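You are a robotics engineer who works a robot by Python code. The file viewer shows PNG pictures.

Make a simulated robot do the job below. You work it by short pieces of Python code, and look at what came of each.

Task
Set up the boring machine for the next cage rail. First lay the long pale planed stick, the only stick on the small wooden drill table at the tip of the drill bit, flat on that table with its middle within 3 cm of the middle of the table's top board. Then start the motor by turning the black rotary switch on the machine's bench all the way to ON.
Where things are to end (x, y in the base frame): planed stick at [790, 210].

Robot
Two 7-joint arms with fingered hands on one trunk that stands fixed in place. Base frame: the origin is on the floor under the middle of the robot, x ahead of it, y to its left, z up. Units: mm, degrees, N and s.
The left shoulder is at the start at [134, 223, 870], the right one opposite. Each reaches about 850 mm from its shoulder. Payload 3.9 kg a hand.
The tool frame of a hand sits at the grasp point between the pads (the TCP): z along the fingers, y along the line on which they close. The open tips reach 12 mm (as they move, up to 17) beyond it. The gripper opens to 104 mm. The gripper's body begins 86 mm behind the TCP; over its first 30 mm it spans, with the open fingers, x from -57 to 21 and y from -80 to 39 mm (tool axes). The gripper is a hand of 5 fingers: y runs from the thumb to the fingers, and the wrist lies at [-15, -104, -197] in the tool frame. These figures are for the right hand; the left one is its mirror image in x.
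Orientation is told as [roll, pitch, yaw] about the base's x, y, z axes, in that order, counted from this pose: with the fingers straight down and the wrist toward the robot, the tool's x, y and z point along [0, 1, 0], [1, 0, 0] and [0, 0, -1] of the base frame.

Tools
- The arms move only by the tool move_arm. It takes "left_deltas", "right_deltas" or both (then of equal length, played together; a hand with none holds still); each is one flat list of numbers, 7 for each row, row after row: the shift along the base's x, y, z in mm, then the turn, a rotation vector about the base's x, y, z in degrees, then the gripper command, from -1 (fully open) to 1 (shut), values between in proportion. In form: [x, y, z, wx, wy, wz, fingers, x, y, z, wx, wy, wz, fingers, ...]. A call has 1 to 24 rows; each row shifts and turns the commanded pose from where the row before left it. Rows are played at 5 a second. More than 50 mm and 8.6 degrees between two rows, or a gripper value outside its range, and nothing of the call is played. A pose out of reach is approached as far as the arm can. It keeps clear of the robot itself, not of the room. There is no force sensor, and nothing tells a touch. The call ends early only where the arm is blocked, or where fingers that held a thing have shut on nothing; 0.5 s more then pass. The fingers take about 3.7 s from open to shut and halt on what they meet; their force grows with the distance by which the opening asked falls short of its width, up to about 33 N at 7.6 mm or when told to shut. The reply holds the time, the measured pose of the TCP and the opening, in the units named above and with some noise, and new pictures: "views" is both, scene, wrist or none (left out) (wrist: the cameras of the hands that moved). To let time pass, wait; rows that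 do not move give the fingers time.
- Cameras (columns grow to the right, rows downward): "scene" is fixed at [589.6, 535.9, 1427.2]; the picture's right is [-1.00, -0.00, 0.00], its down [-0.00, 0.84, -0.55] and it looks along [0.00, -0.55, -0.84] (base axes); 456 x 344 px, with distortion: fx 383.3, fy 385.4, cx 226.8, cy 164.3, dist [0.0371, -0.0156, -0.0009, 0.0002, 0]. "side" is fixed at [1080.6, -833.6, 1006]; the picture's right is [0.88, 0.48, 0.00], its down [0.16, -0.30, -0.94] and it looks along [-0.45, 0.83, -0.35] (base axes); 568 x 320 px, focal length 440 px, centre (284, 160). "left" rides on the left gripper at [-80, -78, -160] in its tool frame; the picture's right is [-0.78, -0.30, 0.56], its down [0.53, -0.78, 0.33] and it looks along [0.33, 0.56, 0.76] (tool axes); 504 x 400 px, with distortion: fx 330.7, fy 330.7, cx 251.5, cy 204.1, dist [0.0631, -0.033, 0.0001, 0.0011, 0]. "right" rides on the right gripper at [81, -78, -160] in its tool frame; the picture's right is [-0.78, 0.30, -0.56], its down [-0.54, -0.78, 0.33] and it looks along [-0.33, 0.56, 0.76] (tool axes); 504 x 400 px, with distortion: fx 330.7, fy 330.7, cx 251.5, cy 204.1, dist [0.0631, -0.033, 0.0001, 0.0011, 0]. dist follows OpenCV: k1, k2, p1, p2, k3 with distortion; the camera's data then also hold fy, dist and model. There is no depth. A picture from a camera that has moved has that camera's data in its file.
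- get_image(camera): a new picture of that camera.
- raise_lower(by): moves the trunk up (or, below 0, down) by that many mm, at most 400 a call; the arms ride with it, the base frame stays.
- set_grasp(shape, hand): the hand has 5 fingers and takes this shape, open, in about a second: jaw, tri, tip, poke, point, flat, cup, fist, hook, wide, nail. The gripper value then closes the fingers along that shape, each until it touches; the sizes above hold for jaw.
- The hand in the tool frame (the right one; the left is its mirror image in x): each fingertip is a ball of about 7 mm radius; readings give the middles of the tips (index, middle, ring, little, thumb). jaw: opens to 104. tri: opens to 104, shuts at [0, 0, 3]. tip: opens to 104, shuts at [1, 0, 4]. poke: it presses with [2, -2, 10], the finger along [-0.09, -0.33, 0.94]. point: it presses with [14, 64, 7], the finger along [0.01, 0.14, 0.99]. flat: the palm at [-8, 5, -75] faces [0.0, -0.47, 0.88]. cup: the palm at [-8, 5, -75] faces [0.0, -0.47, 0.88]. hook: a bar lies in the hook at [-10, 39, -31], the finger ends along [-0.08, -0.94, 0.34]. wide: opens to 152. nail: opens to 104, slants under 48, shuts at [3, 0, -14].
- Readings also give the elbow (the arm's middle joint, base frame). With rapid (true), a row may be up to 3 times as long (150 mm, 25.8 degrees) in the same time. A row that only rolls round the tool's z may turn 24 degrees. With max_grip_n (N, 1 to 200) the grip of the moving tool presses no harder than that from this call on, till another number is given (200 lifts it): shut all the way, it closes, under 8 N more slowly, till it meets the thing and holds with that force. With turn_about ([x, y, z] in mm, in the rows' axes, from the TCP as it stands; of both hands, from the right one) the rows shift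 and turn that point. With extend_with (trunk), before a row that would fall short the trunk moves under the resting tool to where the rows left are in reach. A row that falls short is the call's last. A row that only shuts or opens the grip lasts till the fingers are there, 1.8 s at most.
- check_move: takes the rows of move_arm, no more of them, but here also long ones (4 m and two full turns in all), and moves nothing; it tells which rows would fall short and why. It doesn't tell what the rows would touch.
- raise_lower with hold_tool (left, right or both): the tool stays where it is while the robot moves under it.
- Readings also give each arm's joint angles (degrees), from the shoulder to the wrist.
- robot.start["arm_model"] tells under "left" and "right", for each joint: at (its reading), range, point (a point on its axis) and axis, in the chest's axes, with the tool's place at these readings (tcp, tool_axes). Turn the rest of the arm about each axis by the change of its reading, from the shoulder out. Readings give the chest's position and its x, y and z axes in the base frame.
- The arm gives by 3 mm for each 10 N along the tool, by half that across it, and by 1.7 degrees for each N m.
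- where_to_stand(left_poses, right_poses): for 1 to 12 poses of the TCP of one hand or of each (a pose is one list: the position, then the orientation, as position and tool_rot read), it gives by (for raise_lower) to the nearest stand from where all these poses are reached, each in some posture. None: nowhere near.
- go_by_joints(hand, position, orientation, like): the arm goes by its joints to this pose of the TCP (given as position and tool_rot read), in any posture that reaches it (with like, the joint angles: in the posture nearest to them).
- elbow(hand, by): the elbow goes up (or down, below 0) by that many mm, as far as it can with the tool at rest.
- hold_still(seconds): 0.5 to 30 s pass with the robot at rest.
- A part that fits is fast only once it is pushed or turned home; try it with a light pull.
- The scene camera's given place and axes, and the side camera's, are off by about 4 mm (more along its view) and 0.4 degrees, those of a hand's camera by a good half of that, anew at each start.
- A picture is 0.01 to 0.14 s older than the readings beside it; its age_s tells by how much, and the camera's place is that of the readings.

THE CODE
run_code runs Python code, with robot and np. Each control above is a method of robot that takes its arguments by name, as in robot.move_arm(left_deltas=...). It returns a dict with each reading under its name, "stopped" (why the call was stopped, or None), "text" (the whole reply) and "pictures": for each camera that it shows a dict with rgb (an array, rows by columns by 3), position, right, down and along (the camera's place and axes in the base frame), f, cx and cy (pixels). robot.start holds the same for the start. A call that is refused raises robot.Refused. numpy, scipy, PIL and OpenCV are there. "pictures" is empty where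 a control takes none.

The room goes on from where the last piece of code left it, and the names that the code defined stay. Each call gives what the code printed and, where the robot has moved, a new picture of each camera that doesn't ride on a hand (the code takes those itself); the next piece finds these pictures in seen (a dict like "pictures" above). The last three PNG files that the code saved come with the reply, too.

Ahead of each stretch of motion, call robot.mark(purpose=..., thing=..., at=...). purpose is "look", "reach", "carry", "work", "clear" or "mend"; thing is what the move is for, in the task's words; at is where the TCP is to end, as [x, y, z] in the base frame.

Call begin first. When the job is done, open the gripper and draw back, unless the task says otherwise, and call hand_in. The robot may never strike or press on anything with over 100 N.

Request:
begin()

```text
The code runs in /workdir/runs/start0.
time_s: 0.0
left_position: [487.8, 236.7, 824.4]
left_tool_rot: [-0.1, 0.2, 0.1]
left_width: 103.8
left_shape: jaw
left_fingertips: [[-6.3, 58.3, 3.4], [10.9, 59.3, 2.7], [27.9, 60.1, 0.3], [42.9, 56.7, -18.1], [-0.5, -58.6, 2.4]]
left_joint angles: [100.6, 53.8, -33.5, 132.3, 74.2, -115.4, 60.3]
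left_elbow: [331.3, 477.9, 829.6]
right_position: [546.7, -124.8, 822.4]
right_tool_rot: [0.0, 0.1, 0.1]
right_width: 103.9
right_shape: jaw
right_fingertips: [[6.3, 58.0, 2.6], [-11.0, 58.9, 4.9], [-27.8, 59.2, 0.2], [-42.5, 57.3, -18.9], [-0.4, -60.2, 1.8]]
right_joint angles: [127.0, 40.9, -71.6, 119.8, -106.9, 100.0, -105.8]
right_elbow: [389.3, -420.1, 922.2]
trunk travel left (down, up): [-31.0, 360.0]
chest position: [101.4, -0.2, 885.7]
chest axes: [[0.8962, 0.0002, -0.4437], [-0.0004, 1.0, -0.0005], [0.4437, 0.0006, 0.8962]]
at 0 s; pictures: scene, side
```

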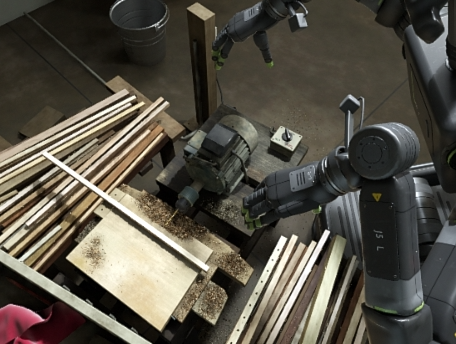

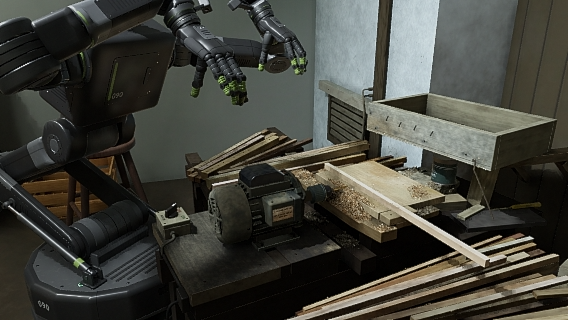

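```python
from PIL import Image
import cv2, json
print(robot.start.keys())
print(robot.start['arm_model'])
def save(p,name,s=3,crop=None):
    im=Image.fromarray(np.array(p['rgb']).astype(np.uint8))
    if crop: im=im.crop(crop)
    im=im.resize((int(im.width*s),int(im.height*s)),Image.BICUBIC); im.save(name)
P={}
for c in ['scene','side','left','right']:
    r=robot.get_image(camera=c)
    P[c]=r['pictures'][c]
    print(c,{k:v for k,v in P[c].items() if k!='rgb'})
save(P['scene'],'scene.png');save(P['side'],'side.png')
```

```text
dict_keys(['stopped', 'text', 'time_s', 'left_position', 'left_tool_rot', 'left_width', 'left_shape', 'left_fingertips', 'left_joint angles', 'left_elbow', 'right_position', 'right_tool_rot', 'right_width', 'right_shape', 'right_fingertips', 'right_joint angles', 'right_elbow', 'trunk travel left (down, up)', 'chest position', 'chest axes', 'pictures', 'arm_model'])
{'left': {'at': [100.55, 53.79, -33.5, 132.31, 74.21, -115.39, 60.27], 'range': [[-66.0, 170.0], [-23.0, 147.0], [-147.0, 147.0], [2.0, 144.0], [-164.0, 164.0], [-115.0, 115.0], [-172.0, 172.0]], 'point': [[36.5, 153.1, -0.4], [36.5, 222.6, -0.3], [93.5, 302.0, 10.5], [232.2, 480.5, 54.0], [227.0, 412.1, 125.1], [189.5, 250.8, 247.0], [238.7, 250.8, 222.4]], 'axis': [[0.0002, -1.0, -0.0004], [-0.1868, -0.0005, 0.9824], [-0.5801, -0.807, -0.1107], [0.7642, -0.4922, -0.4167], [0.1821, 0.7845, -0.5928], [-0.3874, -0.4968, -0.7766], [-0.8945, -0.0011, 0.447]], 'slides': [False, False, False, False, False, False, False], 'tcp': [370.9, 236.0, 116.9], 'tool_axes': [[-0.0015, 1.0, -0.0004], [0.8953, 0.0015, 0.4454], [0.4454, 0.0003, -0.8953]]}, 'right': {'at': [127.0, 40.87, -71.57, 119.81, -106.87, 100.04, -105.76], 'range': [[-66.0, 170.0], [-23.0, 147.0], [-147.0, 147.0], [2.0, 144.0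], [-164.0, 164.0], [-115.0, 115.0], [-172.0, 172.0]], 'point': [[36.6, -153.9, -0.5], [36.6, -223.5, -0.5], [95.8, -287.8, 44.4], [240.0, -423.5, 161.7], [249.9, -336.0, 206.6], [242.4, -141.2, 271.9], [291.6, -141.2, 247.3]], 'axis': [[0.0002, -1.0, -0.0004], [0.6048, 0.0005, -0.7964], [0.6023, -0.6545, 0.457], [-0.7385, -0.2395, 0.6303], [-0.0365, 0.9476, 0.3173], [-0.43, 0.2718, -0.861], [0.8946, 0.0, -0.4468]], 'slides': [False, False, False, False, False, False, False], 'tcp': [423.8, -126.2, 141.8], 'tool_axes': [[0.0001, 1.0, 0.0002], [0.8952, -0.0002, 0.4456], [0.4456, 0.0002, -0.8952]]}}
scene {'position': array([ 589.6,  535.9, 1427.2]), 'right': array([-1.    , -0.0015,  0.    ]), 'down': array([-0.0013,  0.8367, -0.5476]), 'along': array([ 8.000e-04, -5.476e-01, -8.367e-01]), 'f': 383.3, 'cx': 226.8, 'cy': 164.3, 'fy': 385.4, 'dist': array([ 0.0371, -0.0156, -0.0009,  0.0002,  0.    ]), 'model': 'radial', 'age_s': 0.099}
side {'position': array([1080.6, -833.6, 1006. ]), 'right': array([0.8793, 0.4762, 0.    ]), 'down': array([ 0.1646, -0.3039, -0.9384]), 'along': array([-0.4469,  0.8251, -0.3456]), 'f': 439.6, 'cx': 284.0, 'cy': 160.0, 'age_s': 0.08}
left {'position': array([410.7, 156.9, 983.8]), 'right': array([-0.2964, -0.776 , -0.5568]), 'down': array([-0.7782,  0.5341, -0.3302]), 'along': array([ 0.5536,  0.3355, -0.7622]), 'f': 330.7, 'cx': 251.5, 'cy': 204.1, 'fy': 330.7, 'dist': array([ 0.0631, -0.033 ,  0.0001,  0.0011,  0.    ]), 'model': 'radial', 'age_s': 0.031}
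right {'position': array([469.4, -46.2, 983.2]), 'right': array([ 0.2969, -0.7749,  0.558 ]), 'down': array([-0.7763, -0.5361, -0.3314]), 'along': array([ 0.556 , -0.3349, -0.7607]), 'f': 330.7, 'cx': 251.5, 'cy': 204.1, 'fy': 330.7, 'dist': array([ 0.0631, -0.033 ,  0.0001,  0.0011,  0.    ]), 'model': 'radial', 'age_s': 0.053}
at 0 s; pictures: scene.png, side.png
```

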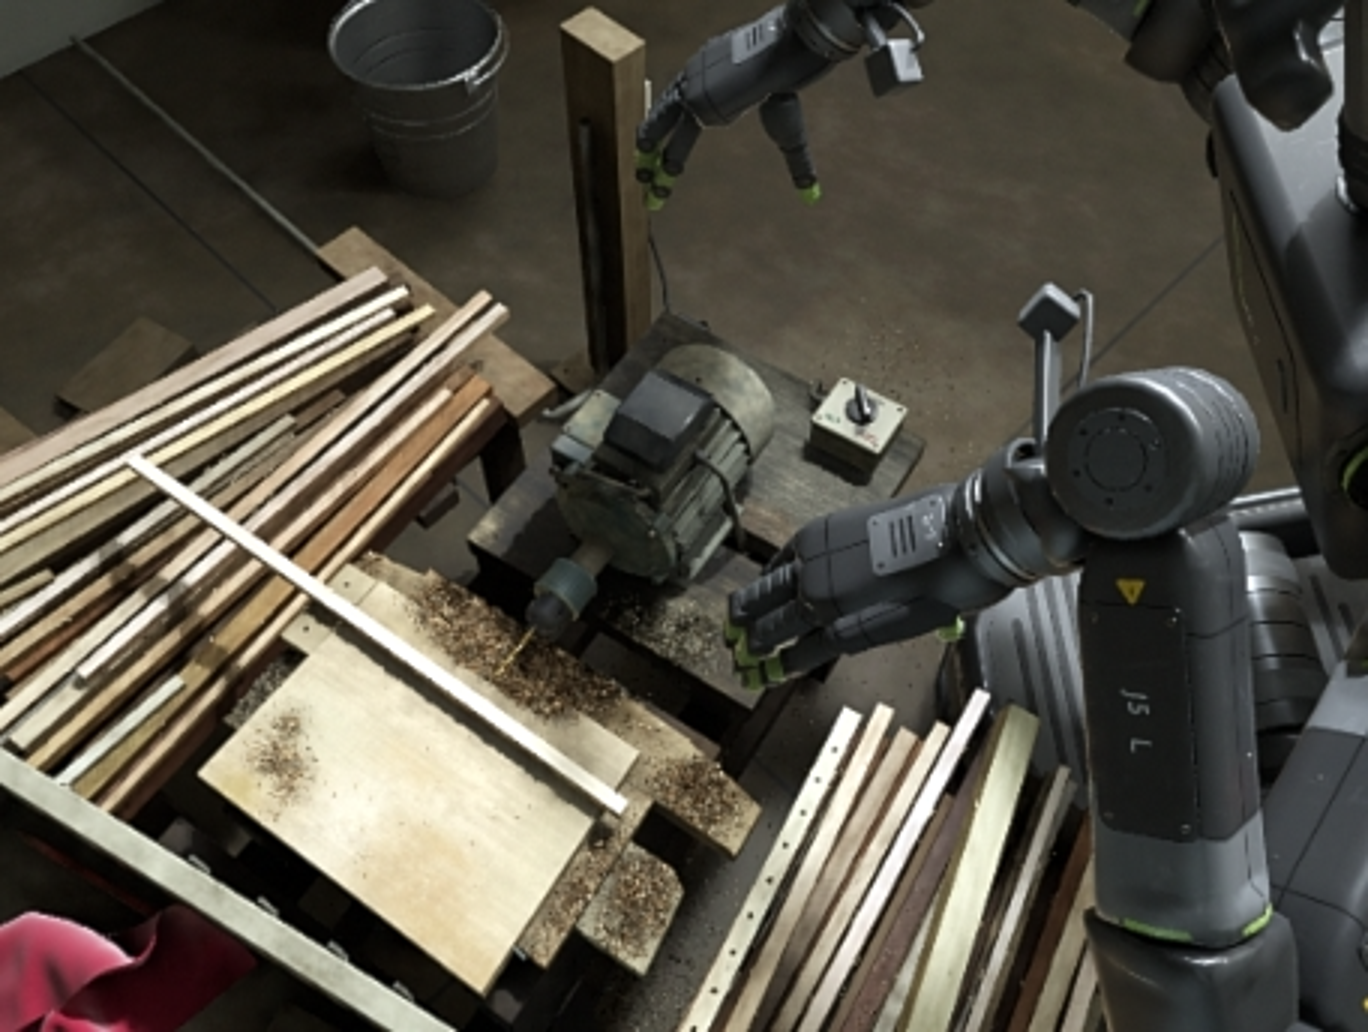

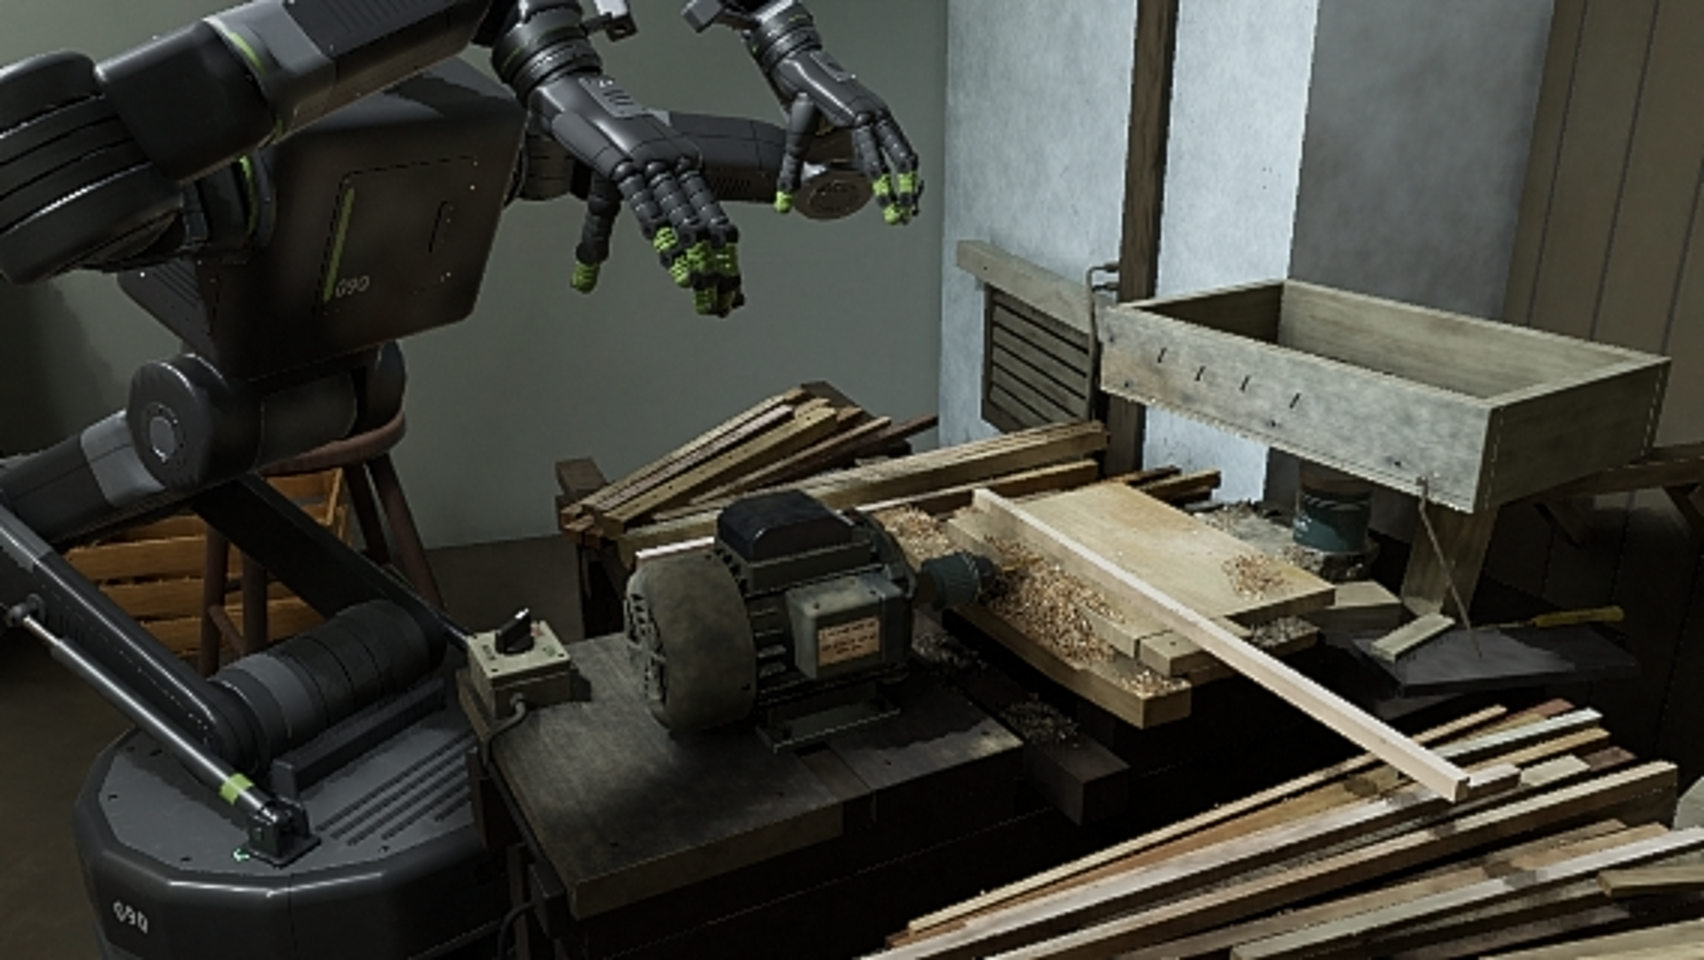

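```python
save(P['left'],'left.png');save(P['right'],'right.png')
```

```text
at 0 s; pictures: left.png, right.png
```

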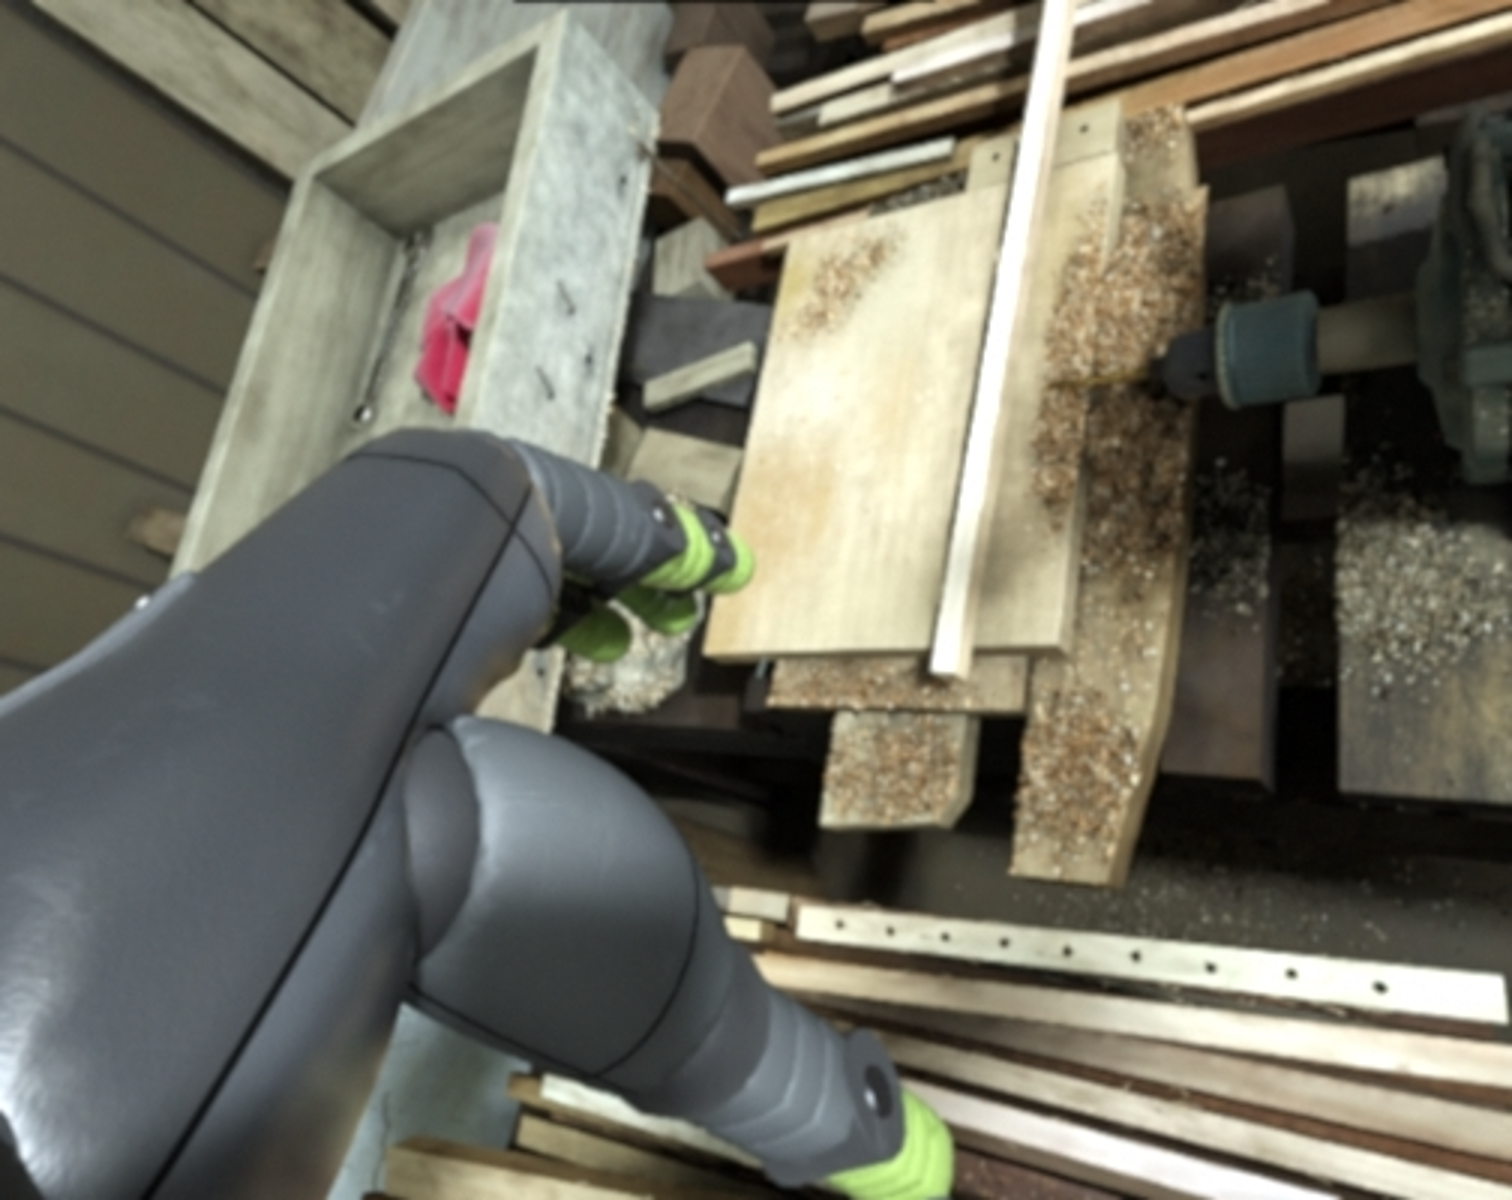

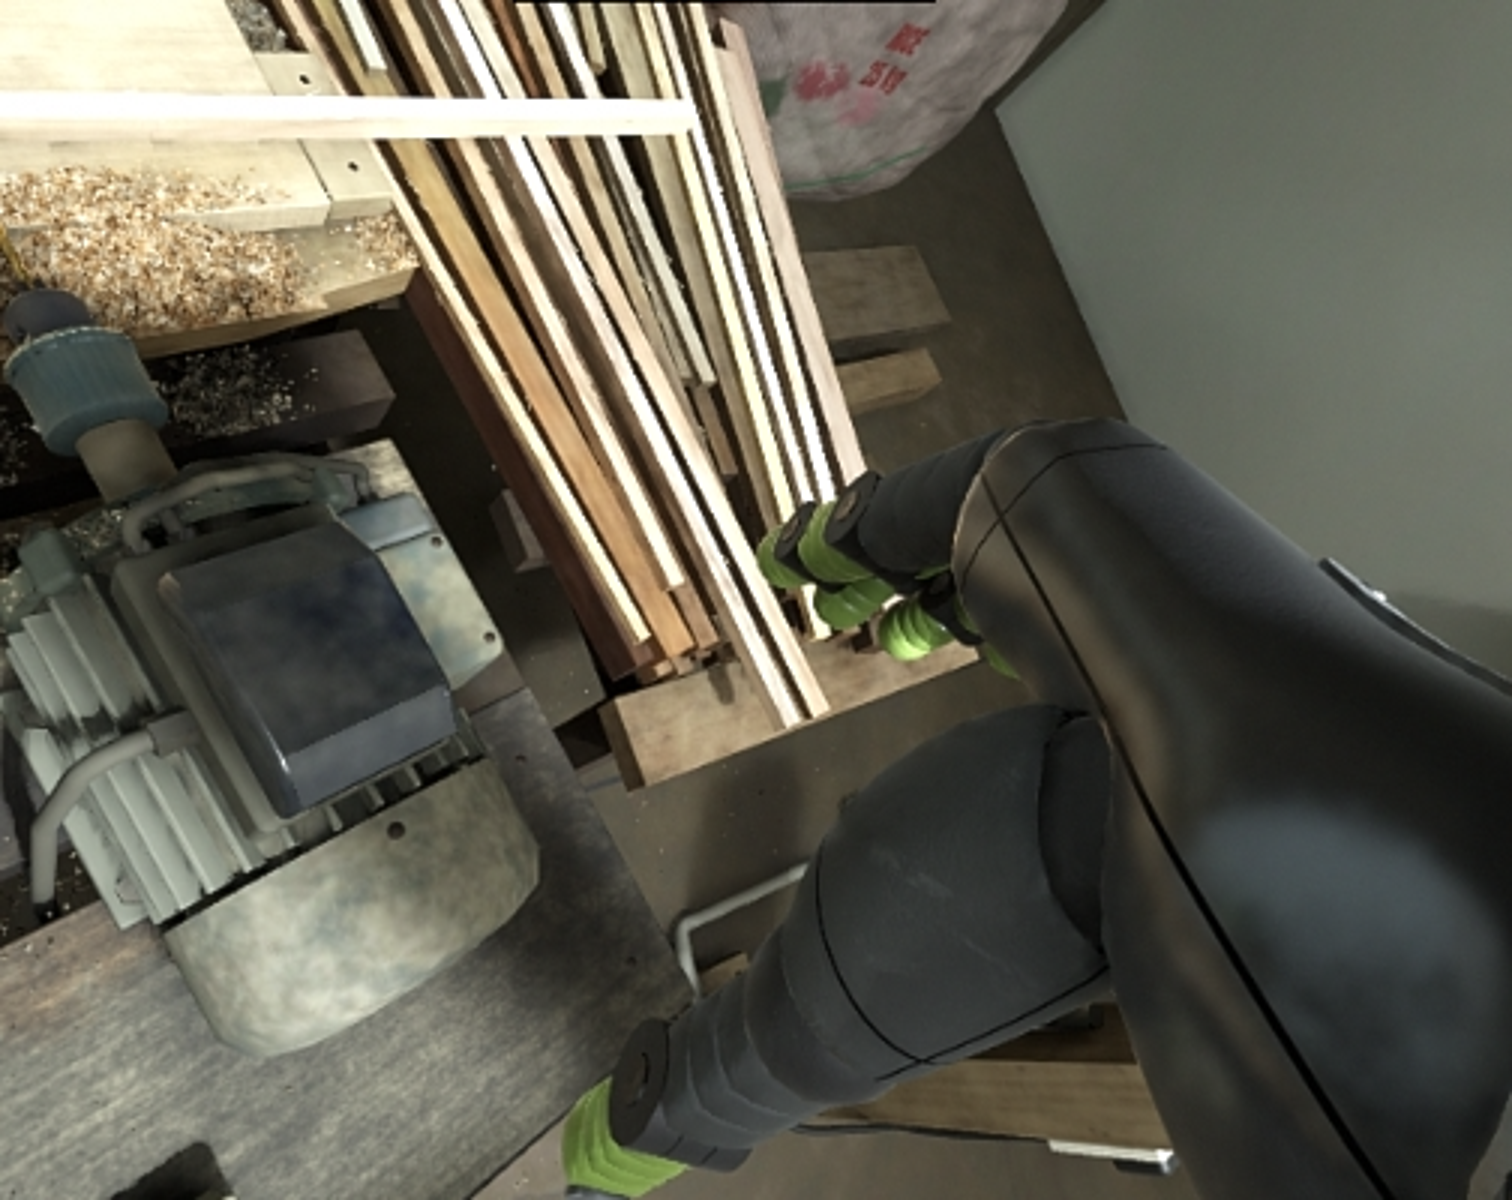

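```python
def K(p): return np.array([[p['f'],0,p['cx']],[0,p.get('fy',p['f']),p['cy']],[0,0,1.]])
def D(p): return np.array(p.get('dist',np.zeros(5)),float)
def Rm(p): return np.array([p['right'],p['down'],p['along']],float)
def ray(p,uv,s=1):
    uv=(np.array(uv,float)+.5)/s-.5
    n=cv2.undistortPoints(uv.reshape(1,1,2),K(p),D(p)).ravel()
    d=Rm(p).T@np.array([n[0],n[1],1]); return np.array(p['position'],float),d/np.linalg.norm(d)
def proj(p,X,s=1):
    X=np.atleast_2d(np.array(X,float)); c=(X-p['position'])@Rm(p).T
    uv=cv2.projectPoints(c,np.zeros(3),np.zeros(3),K(p),D(p))[0].reshape(-1,2)
    return (uv+.5)*s-.5
def tri(rs):
    A=np.zeros((3,3));b=np.zeros(3)
    for o,d in rs:
        M=np.eye(3)-np.outer(d,d);A+=M;b+=M@o
    X=np.linalg.solve(A,b)
    return X,[round(float(np.linalg.norm(np.cross(X-o,d))),1) for o,d in rs]
def onz(p,uv,z,s=1):
    o,d=ray(p,uv,s);return o+d*(z-o[2])/d[2]
np.set_printoptions(precision=1,suppress=True)
pts={'A':dict(scene=(638,752),left=(1062,645),side=(947,520)),
'B':dict(scene=(484,993),left=(705,652),side=(1112,481)),
'C':dict(scene=(198,773),left=(789,242),side=(1335,588)),
'D':dict(scene=(378,581),left=(1117,153),right=(329,205),side=(1138,637)),
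'SL':dict(scene=(622,806),left=(945,668),side=(980,491)),
'SR':dict(scene=(132,459),right=(693,106),side=(1463,778)),
'knob':dict(scene=(861,398),side=(518,615))}
for k,v in pts.items(): print(k,*tri([ray(P[c],uv,3) for c,uv in v.items()]))
save(P['scene'],'a.png',12,(255,110,320,170));save(P['side'],'b.png',12,(140,190,210,250));save(P['side'],'c.png',6,(290,140,520,280))
```

```text
A [618.2 207.4 548.3] [6.8, 5.5, 2.1]
B [723.1 382.9 551.1] [6.2, 3.2, 5.8]
C [962.2 226.2 550. ] [6.4, 4.6, 4.2]
D [845.7  56.7 550.1] [7.9, 4.2, 3.3, 2.0]
SL [629.8 256.4 564. ] [6.0, 5.0, 2.1]
SR [1081.8  -59.6  568.6] [4.5, 2.7, 5.0]
knob [ 416.5 -146.2  555.2] [2.7, 2.7]
at 0 s; pictures: a.png, b.png, c.png
```

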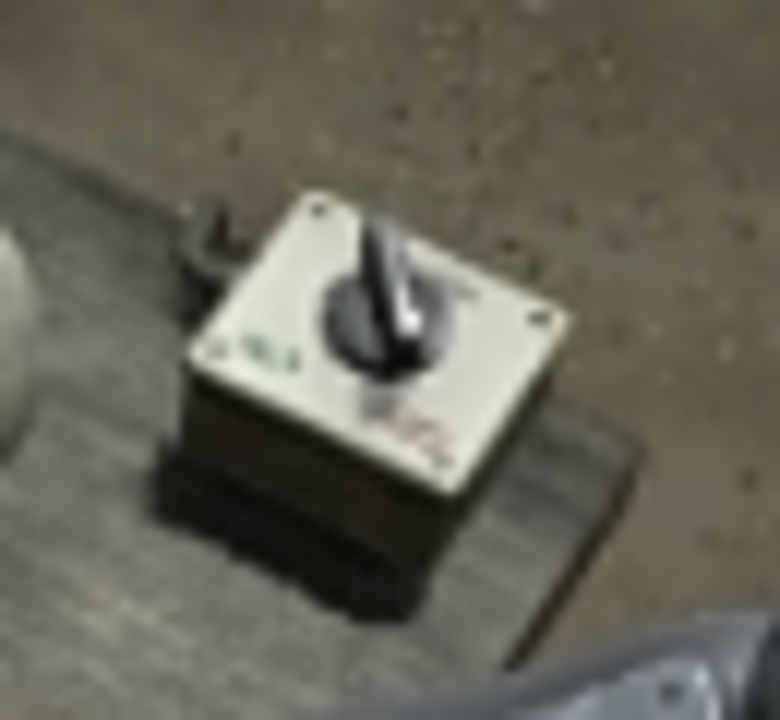

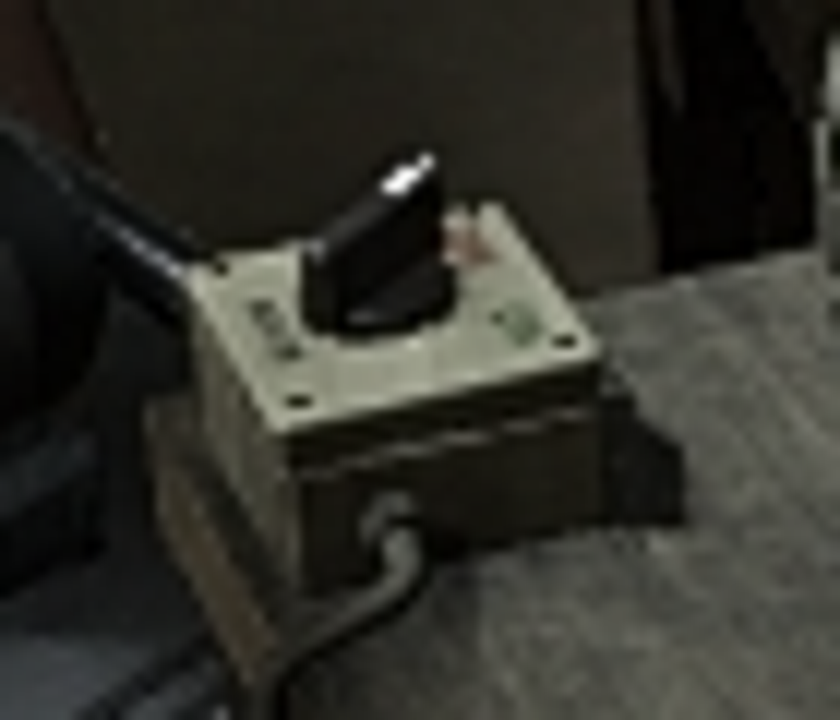

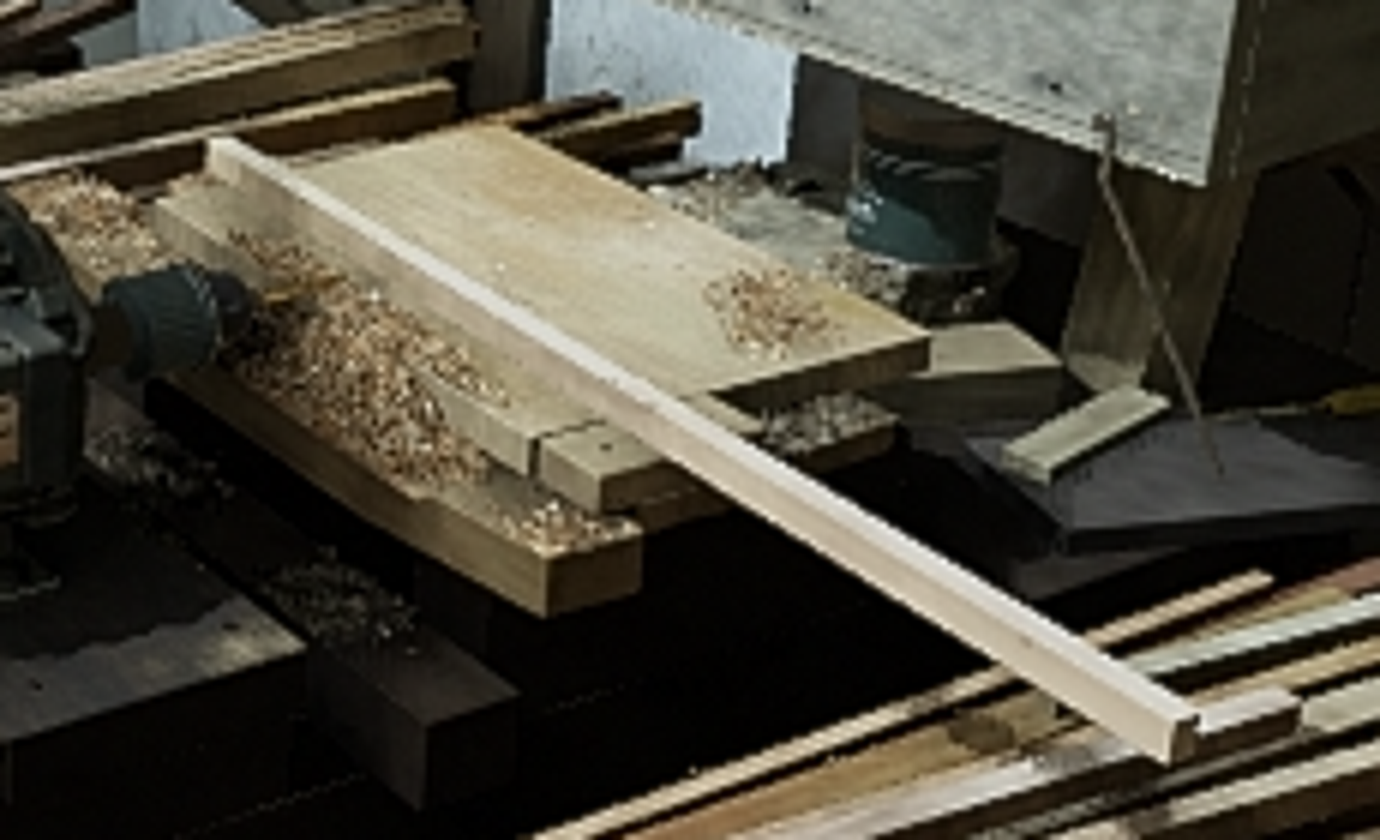

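```python
def avg(c,n=8):
    ps=[robot.get_image(camera=c)['pictures'][c] for i in range(n)]
    p=dict(ps[-1]); p['rgb']=np.mean([q['rgb'] for q in ps],axis=0)
    for k in ['position','right','down','along']: p[k]=np.mean([q[k] for q in ps],axis=0)
    return p
for c in P: P[c]=avg(c,6)
save(P['side'],'a.png',20,(460,240,510,280));save(P['left'],'b.png',16,(290,180,370,240));save(P['right'],'c.png',16,(190,15,250,60))
```

```text
at 0 s; pictures: a.png, b.png, c.png
```

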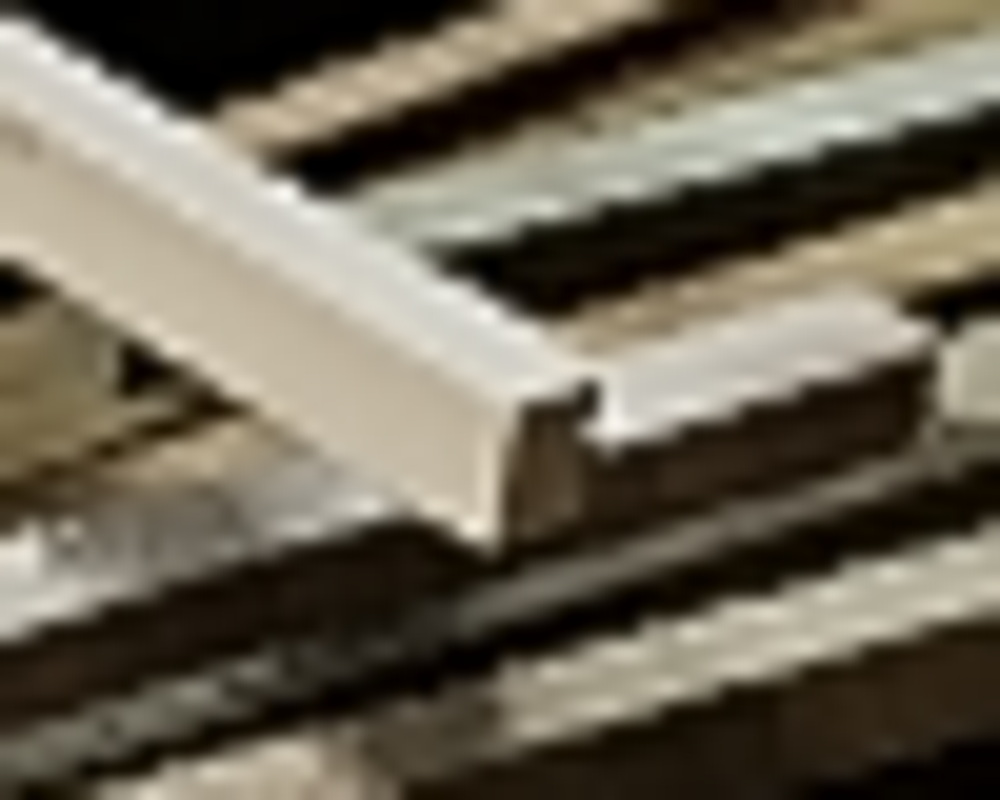

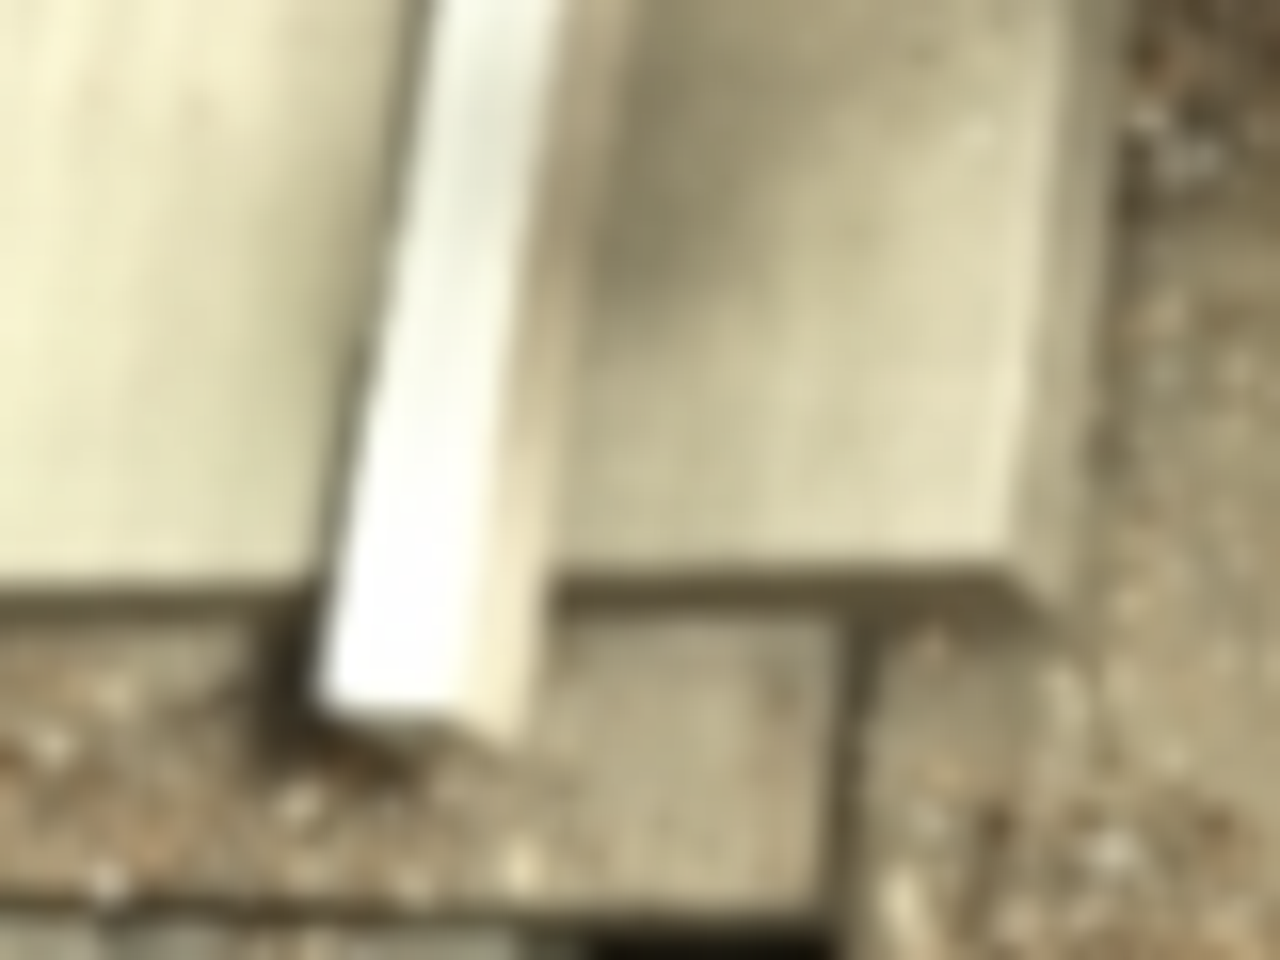

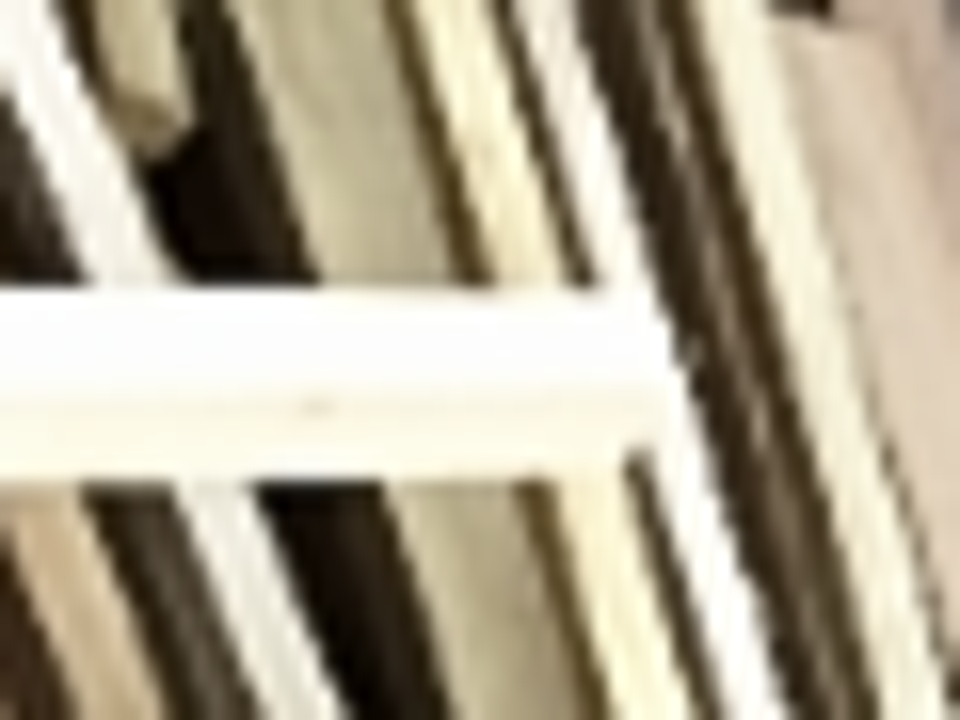

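```python
def zp(x,y,s,o): return ((x+.5)/s-.5+o[0],(y+.5)/s-.5+o[1])
for z in (564,568):
    a=onz(P['side'],zp(512,405,20,(460,240)),z);b=onz(P['side'],zp(600,375,20,(460,240)),z)
    print('side',a,b,np.linalg.norm(a-b),[ (h,onz(P['side'],zp(495,555,20,(460,240)),z-h)[:2]-a[:2]) for h in (12,14,16,18)])
    a=onz(P['left'],zp(455,712,16,(290,180)),z);b=onz(P['left'],zp(316,714,16,(290,180)),z)
    print('left',a,b,np.linalg.norm(a-b),[ (h,onz(P['left'],zp(525,752,16,(290,180)),z-h)[:2]-a[:2]) for h in (12,14,16,18)])
    print('left line',onz(P['left'],(1055,5),z,3),onz(P['left'],(1015,230),z,3))
    print('right line',onz(P['right'],(693,110),z,3),onz(P['right'],(2,104),z,3))
    print('scene line',onz(P['scene'],(622,806),z,3),onz(P['scene'],(132,459),z,3))
for z in (548,552):
  for k in 'ABCD': print(k,z,{c:onz(P[c],uv,z,3)[:2] for c,uv in pts[k].items()})
# screw holes
print(tri([ray(P['left'],(1084,128),3),ray(P['right'],(353,167),3)]),tri([ray(P['left'],(996,157),3),ray(P['right'],(305,78),3)]))
print(tri([ray(P['left'],(1084,128),3),ray(P['right'],(353,167),3),ray(P['side'],zp(605,446,6,(290,140)))]))
print(tri([ray(P['left'],(1084,128),3),ray(P['right'],(353,167),3),ray(P['side'],zp(605,446,6,(290,140))),ray(P['scene'],(347,581),3)]))
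```

```text
side [1074.9  -62.9  564. ] [1081.4  -53.8  564. ] 11.166189778499684 [(12, array([ 0.9, -6. ])), (14, array([ 0.9, -2.6])), (16, array([0.8, 0.8])), (18, array([0.8, 4.1]))]
left [620.9 256.6 564. ] [627.9 268.  564. ] 13.35703858656511 [(12, array([-1. , -1.2])), (14, array([-0. , -0.7])), (16, array([ 1. , -0.3])), (18, array([1.9, 0.2]))]
left line [948.5  33.7 564. ] [827.4 120.  564. ]
right line [1085.9  -58.3  564. ] [770.6 164.4 564. ]
scene line [635.2 253.4 564. ] [1089.5  -65.7  564. ]
side [1074.9  -69.9  568. ] [1081.4  -60.9  568. ] 11.065138287291497 [(12, array([ 0.9, -5.7])), (14, array([ 0.9, -2.4])), (16, array([0.8, 1. ])), (18, array([0.8, 4.4]))]
left [618.9 255.6 568. ] [625.8 266.9 568. ] 13.229768090266324 [(12, array([-0.9, -1.2])), (14, array([ 0.1, -0.7])), (16, array([ 1. , -0.3])), (18, array([2. , 0.2]))]
left line [943.4  34.9 568. ] [823.4 120.3 568. ]
right line [1080.   -58.2  568. ] [767.7 162.4 568. ]
scene line [635.  254.7 568. ] [1087.2  -62.9  568. ]
A 548 {'scene': array([624.6, 204.9]), 'left': array([613. , 209.7]), 'side': array([615.2, 209.2])}
B 548 {'scene': array([729.8, 381.4]), 'left': array([724.9, 387.9]), 'side': array([717.2, 383.8])}
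C 548 {'scene': array([969.2, 221.4]), 'left': array([962. , 230.6]), 'side': array([958.8, 224.7])}
D 548 {'scene': array([853.9,  50.9]), 'left': array([841.9,  57.3]), 'right': array([845. ,  59.8]), 'side': array([842.5,  61.2])}
A 552 {'scene': array([624.5, 206.4]), 'left': array([611.1, 209.2]), 'side': array([619.3, 200.1])}
B 552 {'scene': array([729.1, 382.1]), 'left': array([722. , 385.8]), 'side': array([720.4, 373.2])}
C 552 {'scene': array([967.4, 222.9]), 'left': array([956.9, 229.9]), 'side': array([959.8, 215.4])}
D 552 {'scene': array([852.7,  53.1]), 'left': array([838. ,  58.2]), 'right': array([841.6,  58.8]), 'side': array([844.5,  53.4])}
(array([868.5,  61.9, 553.5]), [1.3, 1.3]) (array([896.5, 104.1, 553.2]), [2.1, 2.1])
(array([869.9,  61.5, 551.1]), [0.5, 2.3, 1.8])
(array([872.2,  59.3, 552.6]), [3.6, 3.5, 3.4, 7.9])
at 0 s; pictures: none, as the robot has not moved
```

```python
from scipy.spatial.transform import Rotation as Ro
print('drilled stick end',tri([ray(P['scene'],(851,710),3),ray(P['left'],(1503,1000),3)]))
print('pale stick end',tri([ray(P['scene'],(982,692),3),ray(P['side'],(638,555),3)]))
print('box corner',tri([ray(P['left'],(566,8),3),ray(P['side'],(1492,405),3)]))
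print('box corner low',tri([ray(P['left'],(660,112),3),ray(P['side'],(1476,513),3)]))
print('bit tip',tri([ray(P['left'],(1048,384),3),ray(P['scene'],(500,672),3)]))
R0=np.array([[0,1,0],[1,0,0],[0,0,-1.]]).T
def Rt(rpy): return Ro.from_euler('xyz',rpy,degrees=True).as_matrix()@R0
def rpy(R): return Ro.from_matrix(R@R0.T).as_euler('xyz',degrees=True)
u=np.array([np.cos(np.radians(-35.2)),np.sin(np.radians(-35.2)),0]);n=np.array([-u[1],u[0],0])
mid=np.array([853,100,560.]);goal=np.array([789,213,560.])
def Rg(lean,pit=0): return Ro.from_rotvec(np.radians(pit)*u).as_matrix()@Ro.from_rotvec(-np.radians(lean)*n).as_matrix()@Rt([0,0,54.8])
for lean in (0,10,20):
  for off in (0,30,60,90):
    R=Rg(lean); o=list(rpy(R))
    ps=[list(mid-u*off)+o,list(goal-u*off)+o]
    r=robot.where_to_stand(left_poses=ps)
    r2=robot.where_to_stand(right_poses=ps)
    print(lean,off,R[:,2].round(2),r['text'],'|',r2['text'])
```

```text
drilled stick end (array([434.1, 141.9, 474.7]), [7.5, 7.5])
pale stick end (array([323. , 123.2, 483.7]), [3.1, 3.1])
box corner (array([1049.8,  253. ,  710.7]), [0.2, 0.2])
box corner low (array([1052.2,  251.5,  623.1]), [0.5, 0.5])
bit tip (array([735.4, 146.8, 561.8]), [4.6, 4.6])
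0 0 [ 0.  0. -1.] by: None | by: None
0 30 [ 0.  0. -1.] by: None | by: None
0 60 [ 0.  0. -1.] by: None | by: None
0 90 [ 0.  0. -1.] by: None | by: None
10 0 [ 0.1 -0.1 -1. ] by: None | by: None
10 30 [ 0.1 -0.1 -1. ] by: None | by: None
10 60 [ 0.1 -0.1 -1. ] by: None | by: None
10 90 [ 0.1 -0.1 -1. ] by: 0.0 | by: None
20 0 [ 0.3 -0.2 -0.9] by: None | by: None
20 30 [ 0.3 -0.2 -0.9] by: None | by: None
20 60 [ 0.3 -0.2 -0.9] by: 0.0 | by: None
20 90 [ 0.3 -0.2 -0.9] by: 0.0 | by: None
at 0 s; pictures: scene, side
```

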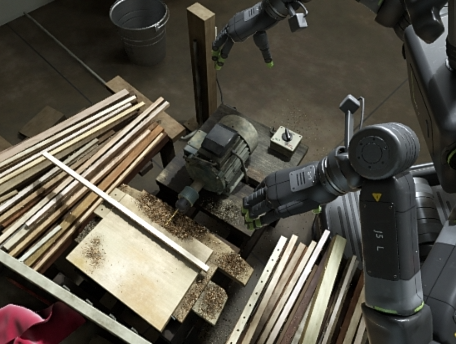

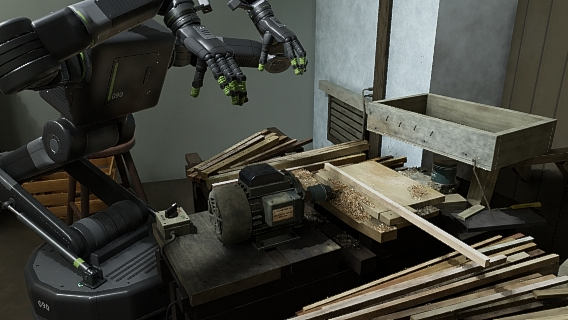

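```python
def rv(R): return np.degrees(Ro.from_matrix(R).as_rotvec())
def rows_from(poses,p0,Ra):
    out=[];p=np.array(p0,float);R=Ra
    for q,Q,g in poses:
        out+= list(np.array(q)-p)+list(rv(Q@R.T))+[g];p=np.array(q,float);R=Q
    return [float(x) for x in out]
def slerp(Ra,Rb,t): return Ro.from_rotvec(np.radians(rv(Rb@Ra.T))*t).as_matrix()@Ra
def bez(cp,t):
    cp=[np.array(c,float) for c in cp]
    while len(cp)>1: cp=[a*(1-t)+b*t for a,b in zip(cp[:-1],cp[1:])]
    return cp[0]
def ease(t): return 0.4*t+0.6*(3*t*t-2*t**3)
def path(cp,Ra,Rb,g,N): return [(bez(cp,ease(i/N)),slerp(Ra,Rb,ease(i/N)),g) for i in range(1,N+1)]
def gv(w): return 1-2*w/104
pL=np.array(robot.start['left_position']);RL=Rt(robot.start['left_tool_rot'])
for lean in (8,12,16):
  for off in (40,55,70,85):
    R=Rg(lean);g=mid-u*off+[0,0,6]
    ps=path([pL,g+[-60,0,200],g+[0,0,70]],RL,R,0,12)+path([g+[0,0,70],g],R,R,0,3)
    r=robot.check_move(left_deltas=rows_from(ps,pL,RL))
    print(lean,off,r['text'])
```

```text
8 40 every row is in reach
left fingertips at the last pose, as now bent (base frame): [[859.0, 167.0, 565.0], [846.0, 177.0, 562.0], [832.0, 188.0, 563.0], [816.0, 195.0, 580.0], [786.0, 75.0, 565.0]]
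8 55 every row is in reach
left fingertips at the last pose, as now bent (base frame): [[846.0, 175.0, 565.0], [833.0, 186.0, 562.0], [820.0, 196.0, 563.0], [804.0, 204.0, 580.0], [774.0, 83.0, 565.0]]
8 70 every row is in reach
left fingertips at the last pose, as now bent (base frame): [[834.0, 184.0, 565.0], [821.0, 194.0, 562.0], [808.0, 205.0, 563.0], [792.0, 213.0, 580.0], [762.0, 92.0, 565.0]]
8 85 every row is in reach
left fingertips at the last pose, as now bent (base frame): [[822.0, 192.0, 565.0], [809.0, 203.0, 562.0], [795.0, 214.0, 563.0], [779.0, 221.0, 580.0], [749.0, 100.0, 565.0]]
12 40 every row is in reach
left fingertips at the last pose, as now bent (base frame): [[859.0, 167.0, 565.0], [846.0, 177.0, 561.0], [832.0, 188.0, 561.0], [815.0, 196.0, 577.0], [786.0, 74.0, 565.0]]
12 55 every row is in reach
left fingertips at the last pose, as now bent (base frame): [[846.0, 175.0, 565.0], [834.0, 185.0, 561.0], [820.0, 196.0, 561.0], [803.0, 204.0, 577.0], [774.0, 83.0, 565.0]]
12 70 every row is in reach
left fingertips at the last pose, as now bent (base frame): [[834.0, 184.0, 565.0], [822.0, 194.0, 561.0], [808.0, 205.0, 561.0], [791.0, 213.0, 577.0], [762.0, 92.0, 565.0]]
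12 85 every row is in reach
left fingertips at the last pose, as now bent (base frame): [[822.0, 192.0, 565.0], [809.0, 203.0, 561.0], [795.0, 213.0, 561.0], [778.0, 222.0, 577.0], [750.0, 100.0, 565.0]]
16 40 every row is in reach
left fingertips at the last pose, as now bent (base frame): [[859.0, 166.0, 566.0], [846.0, 177.0, 560.0], [833.0, 187.0, 559.0], [815.0, 196.0, 574.0], [787.0, 74.0, 565.0]]
16 55 every row is in reach
left fingertips at the last pose, as now bent (base frame): [[847.0, 175.0, 566.0], [834.0, 185.0, 560.0], [820.0, 196.0, 559.0], [803.0, 205.0, 574.0], [774.0, 83.0, 565.0]]
16 70 every row is in reach
left fingertips at the last pose, as now bent (base frame): [[834.0, 184.0, 566.0], [822.0, 194.0, 560.0], [808.0, 205.0, 559.0], [790.0, 213.0, 574.0], [762.0, 92.0, 565.0]]
16 85 every row is in reach
left fingertips at the last pose, as now bent (base frame): [[822.0, 192.0, 566.0], [809.0, 202.0, 560.0], [796.0, 213.0, 559.0], [778.0, 222.0, 574.0], [750.0, 100.0, 565.0]]
at 0 s; pictures: scene, side
```

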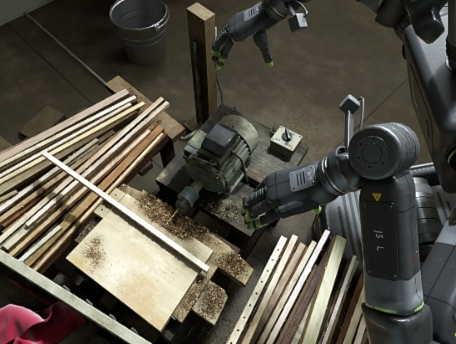

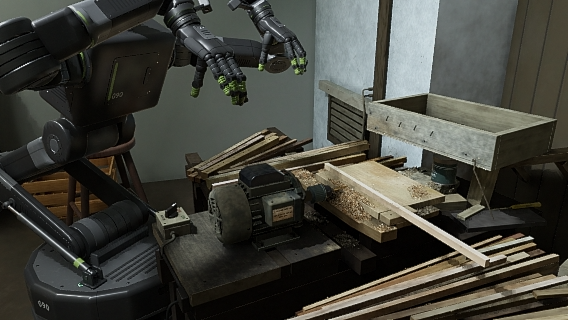

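```python
for lean in (0,5,8):
  for off in (-20,0,15,30,45):
    R=Rg(lean);g=mid-u*off+[0,0,4]
    ps=path([pL,g+[-60,0,200],g+[0,0,70]],RL,R,0,12)+path([g+[0,0,70],g],R,R,0,3)
    r=robot.check_move(left_deltas=rows_from(ps,pL,RL))
    print(lean,off,r['text'].split('\n')[0][:300])
```

```text
0 -20 left hand would fall short: row 9, 10, 11, 12, 13, 14, 15 (row 9: the arm is stretched; short by 14.0 mm and 2.0 degrees; no clear posture reaches the last pose from here; with extend_with the robot looks for a place from which the rows are in reach)
0 0 left hand would fall short: row 10, 11, 12, 13, 14, 15 (row 10: the arm is stretched; short by 21.0 mm and 4.0 degrees; no clear posture reaches the last pose from here; with extend_with the robot looks for a place from which the rows are in reach)
0 15 left hand would fall short: row 10, 11, 12, 13, 14, 15 (row 10: the arm is stretched; short by 6.0 mm and 1.0 degrees; no clear posture reaches the last pose from here; with extend_with the robot looks for a place from which the rows are in reach)
0 30 left hand would fall short: row 11, 12, 14, 15 (row 11: the arm is stretched; short by 9.0 mm and 2.0 degrees; no clear posture reaches the last pose from here; it does with the tool turned by [-17.0, -25.0, 0.0] degrees about the base axes; with extend_with the robot looks for a place from which th
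0 45 left hand would fall short: row 12, 14, 15 (row 12: joint 4 at its end (1 is at the shoulder); short by 4.0 mm and 1.0 degrees; no clear posture reaches the last pose from here; it does with the tool turned by [5.0, -30.0, 0.0] degrees about the base axes; with extend_with the robot looks for a plac
5 -20 left hand would fall short: row 10, 11, 12, 13, 14, 15 (row 10: the arm is stretched; short by 27.0 mm and 5.0 degrees; no clear posture reaches the last pose from here; with extend_with the robot looks for a place from which the rows are in reach)
5 0 left hand would fall short: row 10, 11, 12, 13, 14, 15 (row 10: the arm is stretched; short by 6.0 mm and 1.0 degrees; no clear posture reaches the last pose from here; with extend_with the robot looks for a place from which the rows are in reach)
5 15 left hand would fall short: row 11, 12, 13, 14, 15 (row 11: joint 4 at its end (1 is at the shoulder); short by 8.0 mm and 1.0 degrees; no clear posture reaches the last pose from here; it does with the tool turned by [-17.0, -25.0, 0.0] degrees about the base axes; with extend_with the robot looks 
5 30 left hand would fall short: row 14, 15 (row 14: the arm is stretched; short by 29.0 mm and 0.0 degrees; no clear posture reaches the last pose from here; it does with the tool turned by [-17.0, -25.0, 0.0] degrees about the base axes; with extend_with the robot looks for a place from which the rows 
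5 45 every row is in reach
8 -20 left hand would fall short: row 10, 11, 12, 13, 14, 15 (row 10: the arm is stretched; short by 18.0 mm and 3.0 degrees; no clear posture reaches the last pose from here; with extend_with the robot looks for a place from which the rows are in reach)
8 0 left hand would fall short: row 11, 12, 13, 14, 15 (row 11: the arm is stretched; short by 15.0 mm and 3.0 degrees; no clear posture reaches the last pose from here; with extend_with the robot looks for a place from which the rows are in reach)
8 15 left hand would fall short: row 12, 13, 14, 15 (row 12: the arm is stretched; short by 8.0 mm and 2.0 degrees; no clear posture reaches the last pose from here; it does with the tool turned by [-17.0, -25.0, 0.0] degrees about the base axes; with extend_with the robot looks for a place from which th
8 30 every row is in reach
8 45 every row is in reach
at 0 s; pictures: scene, side
```

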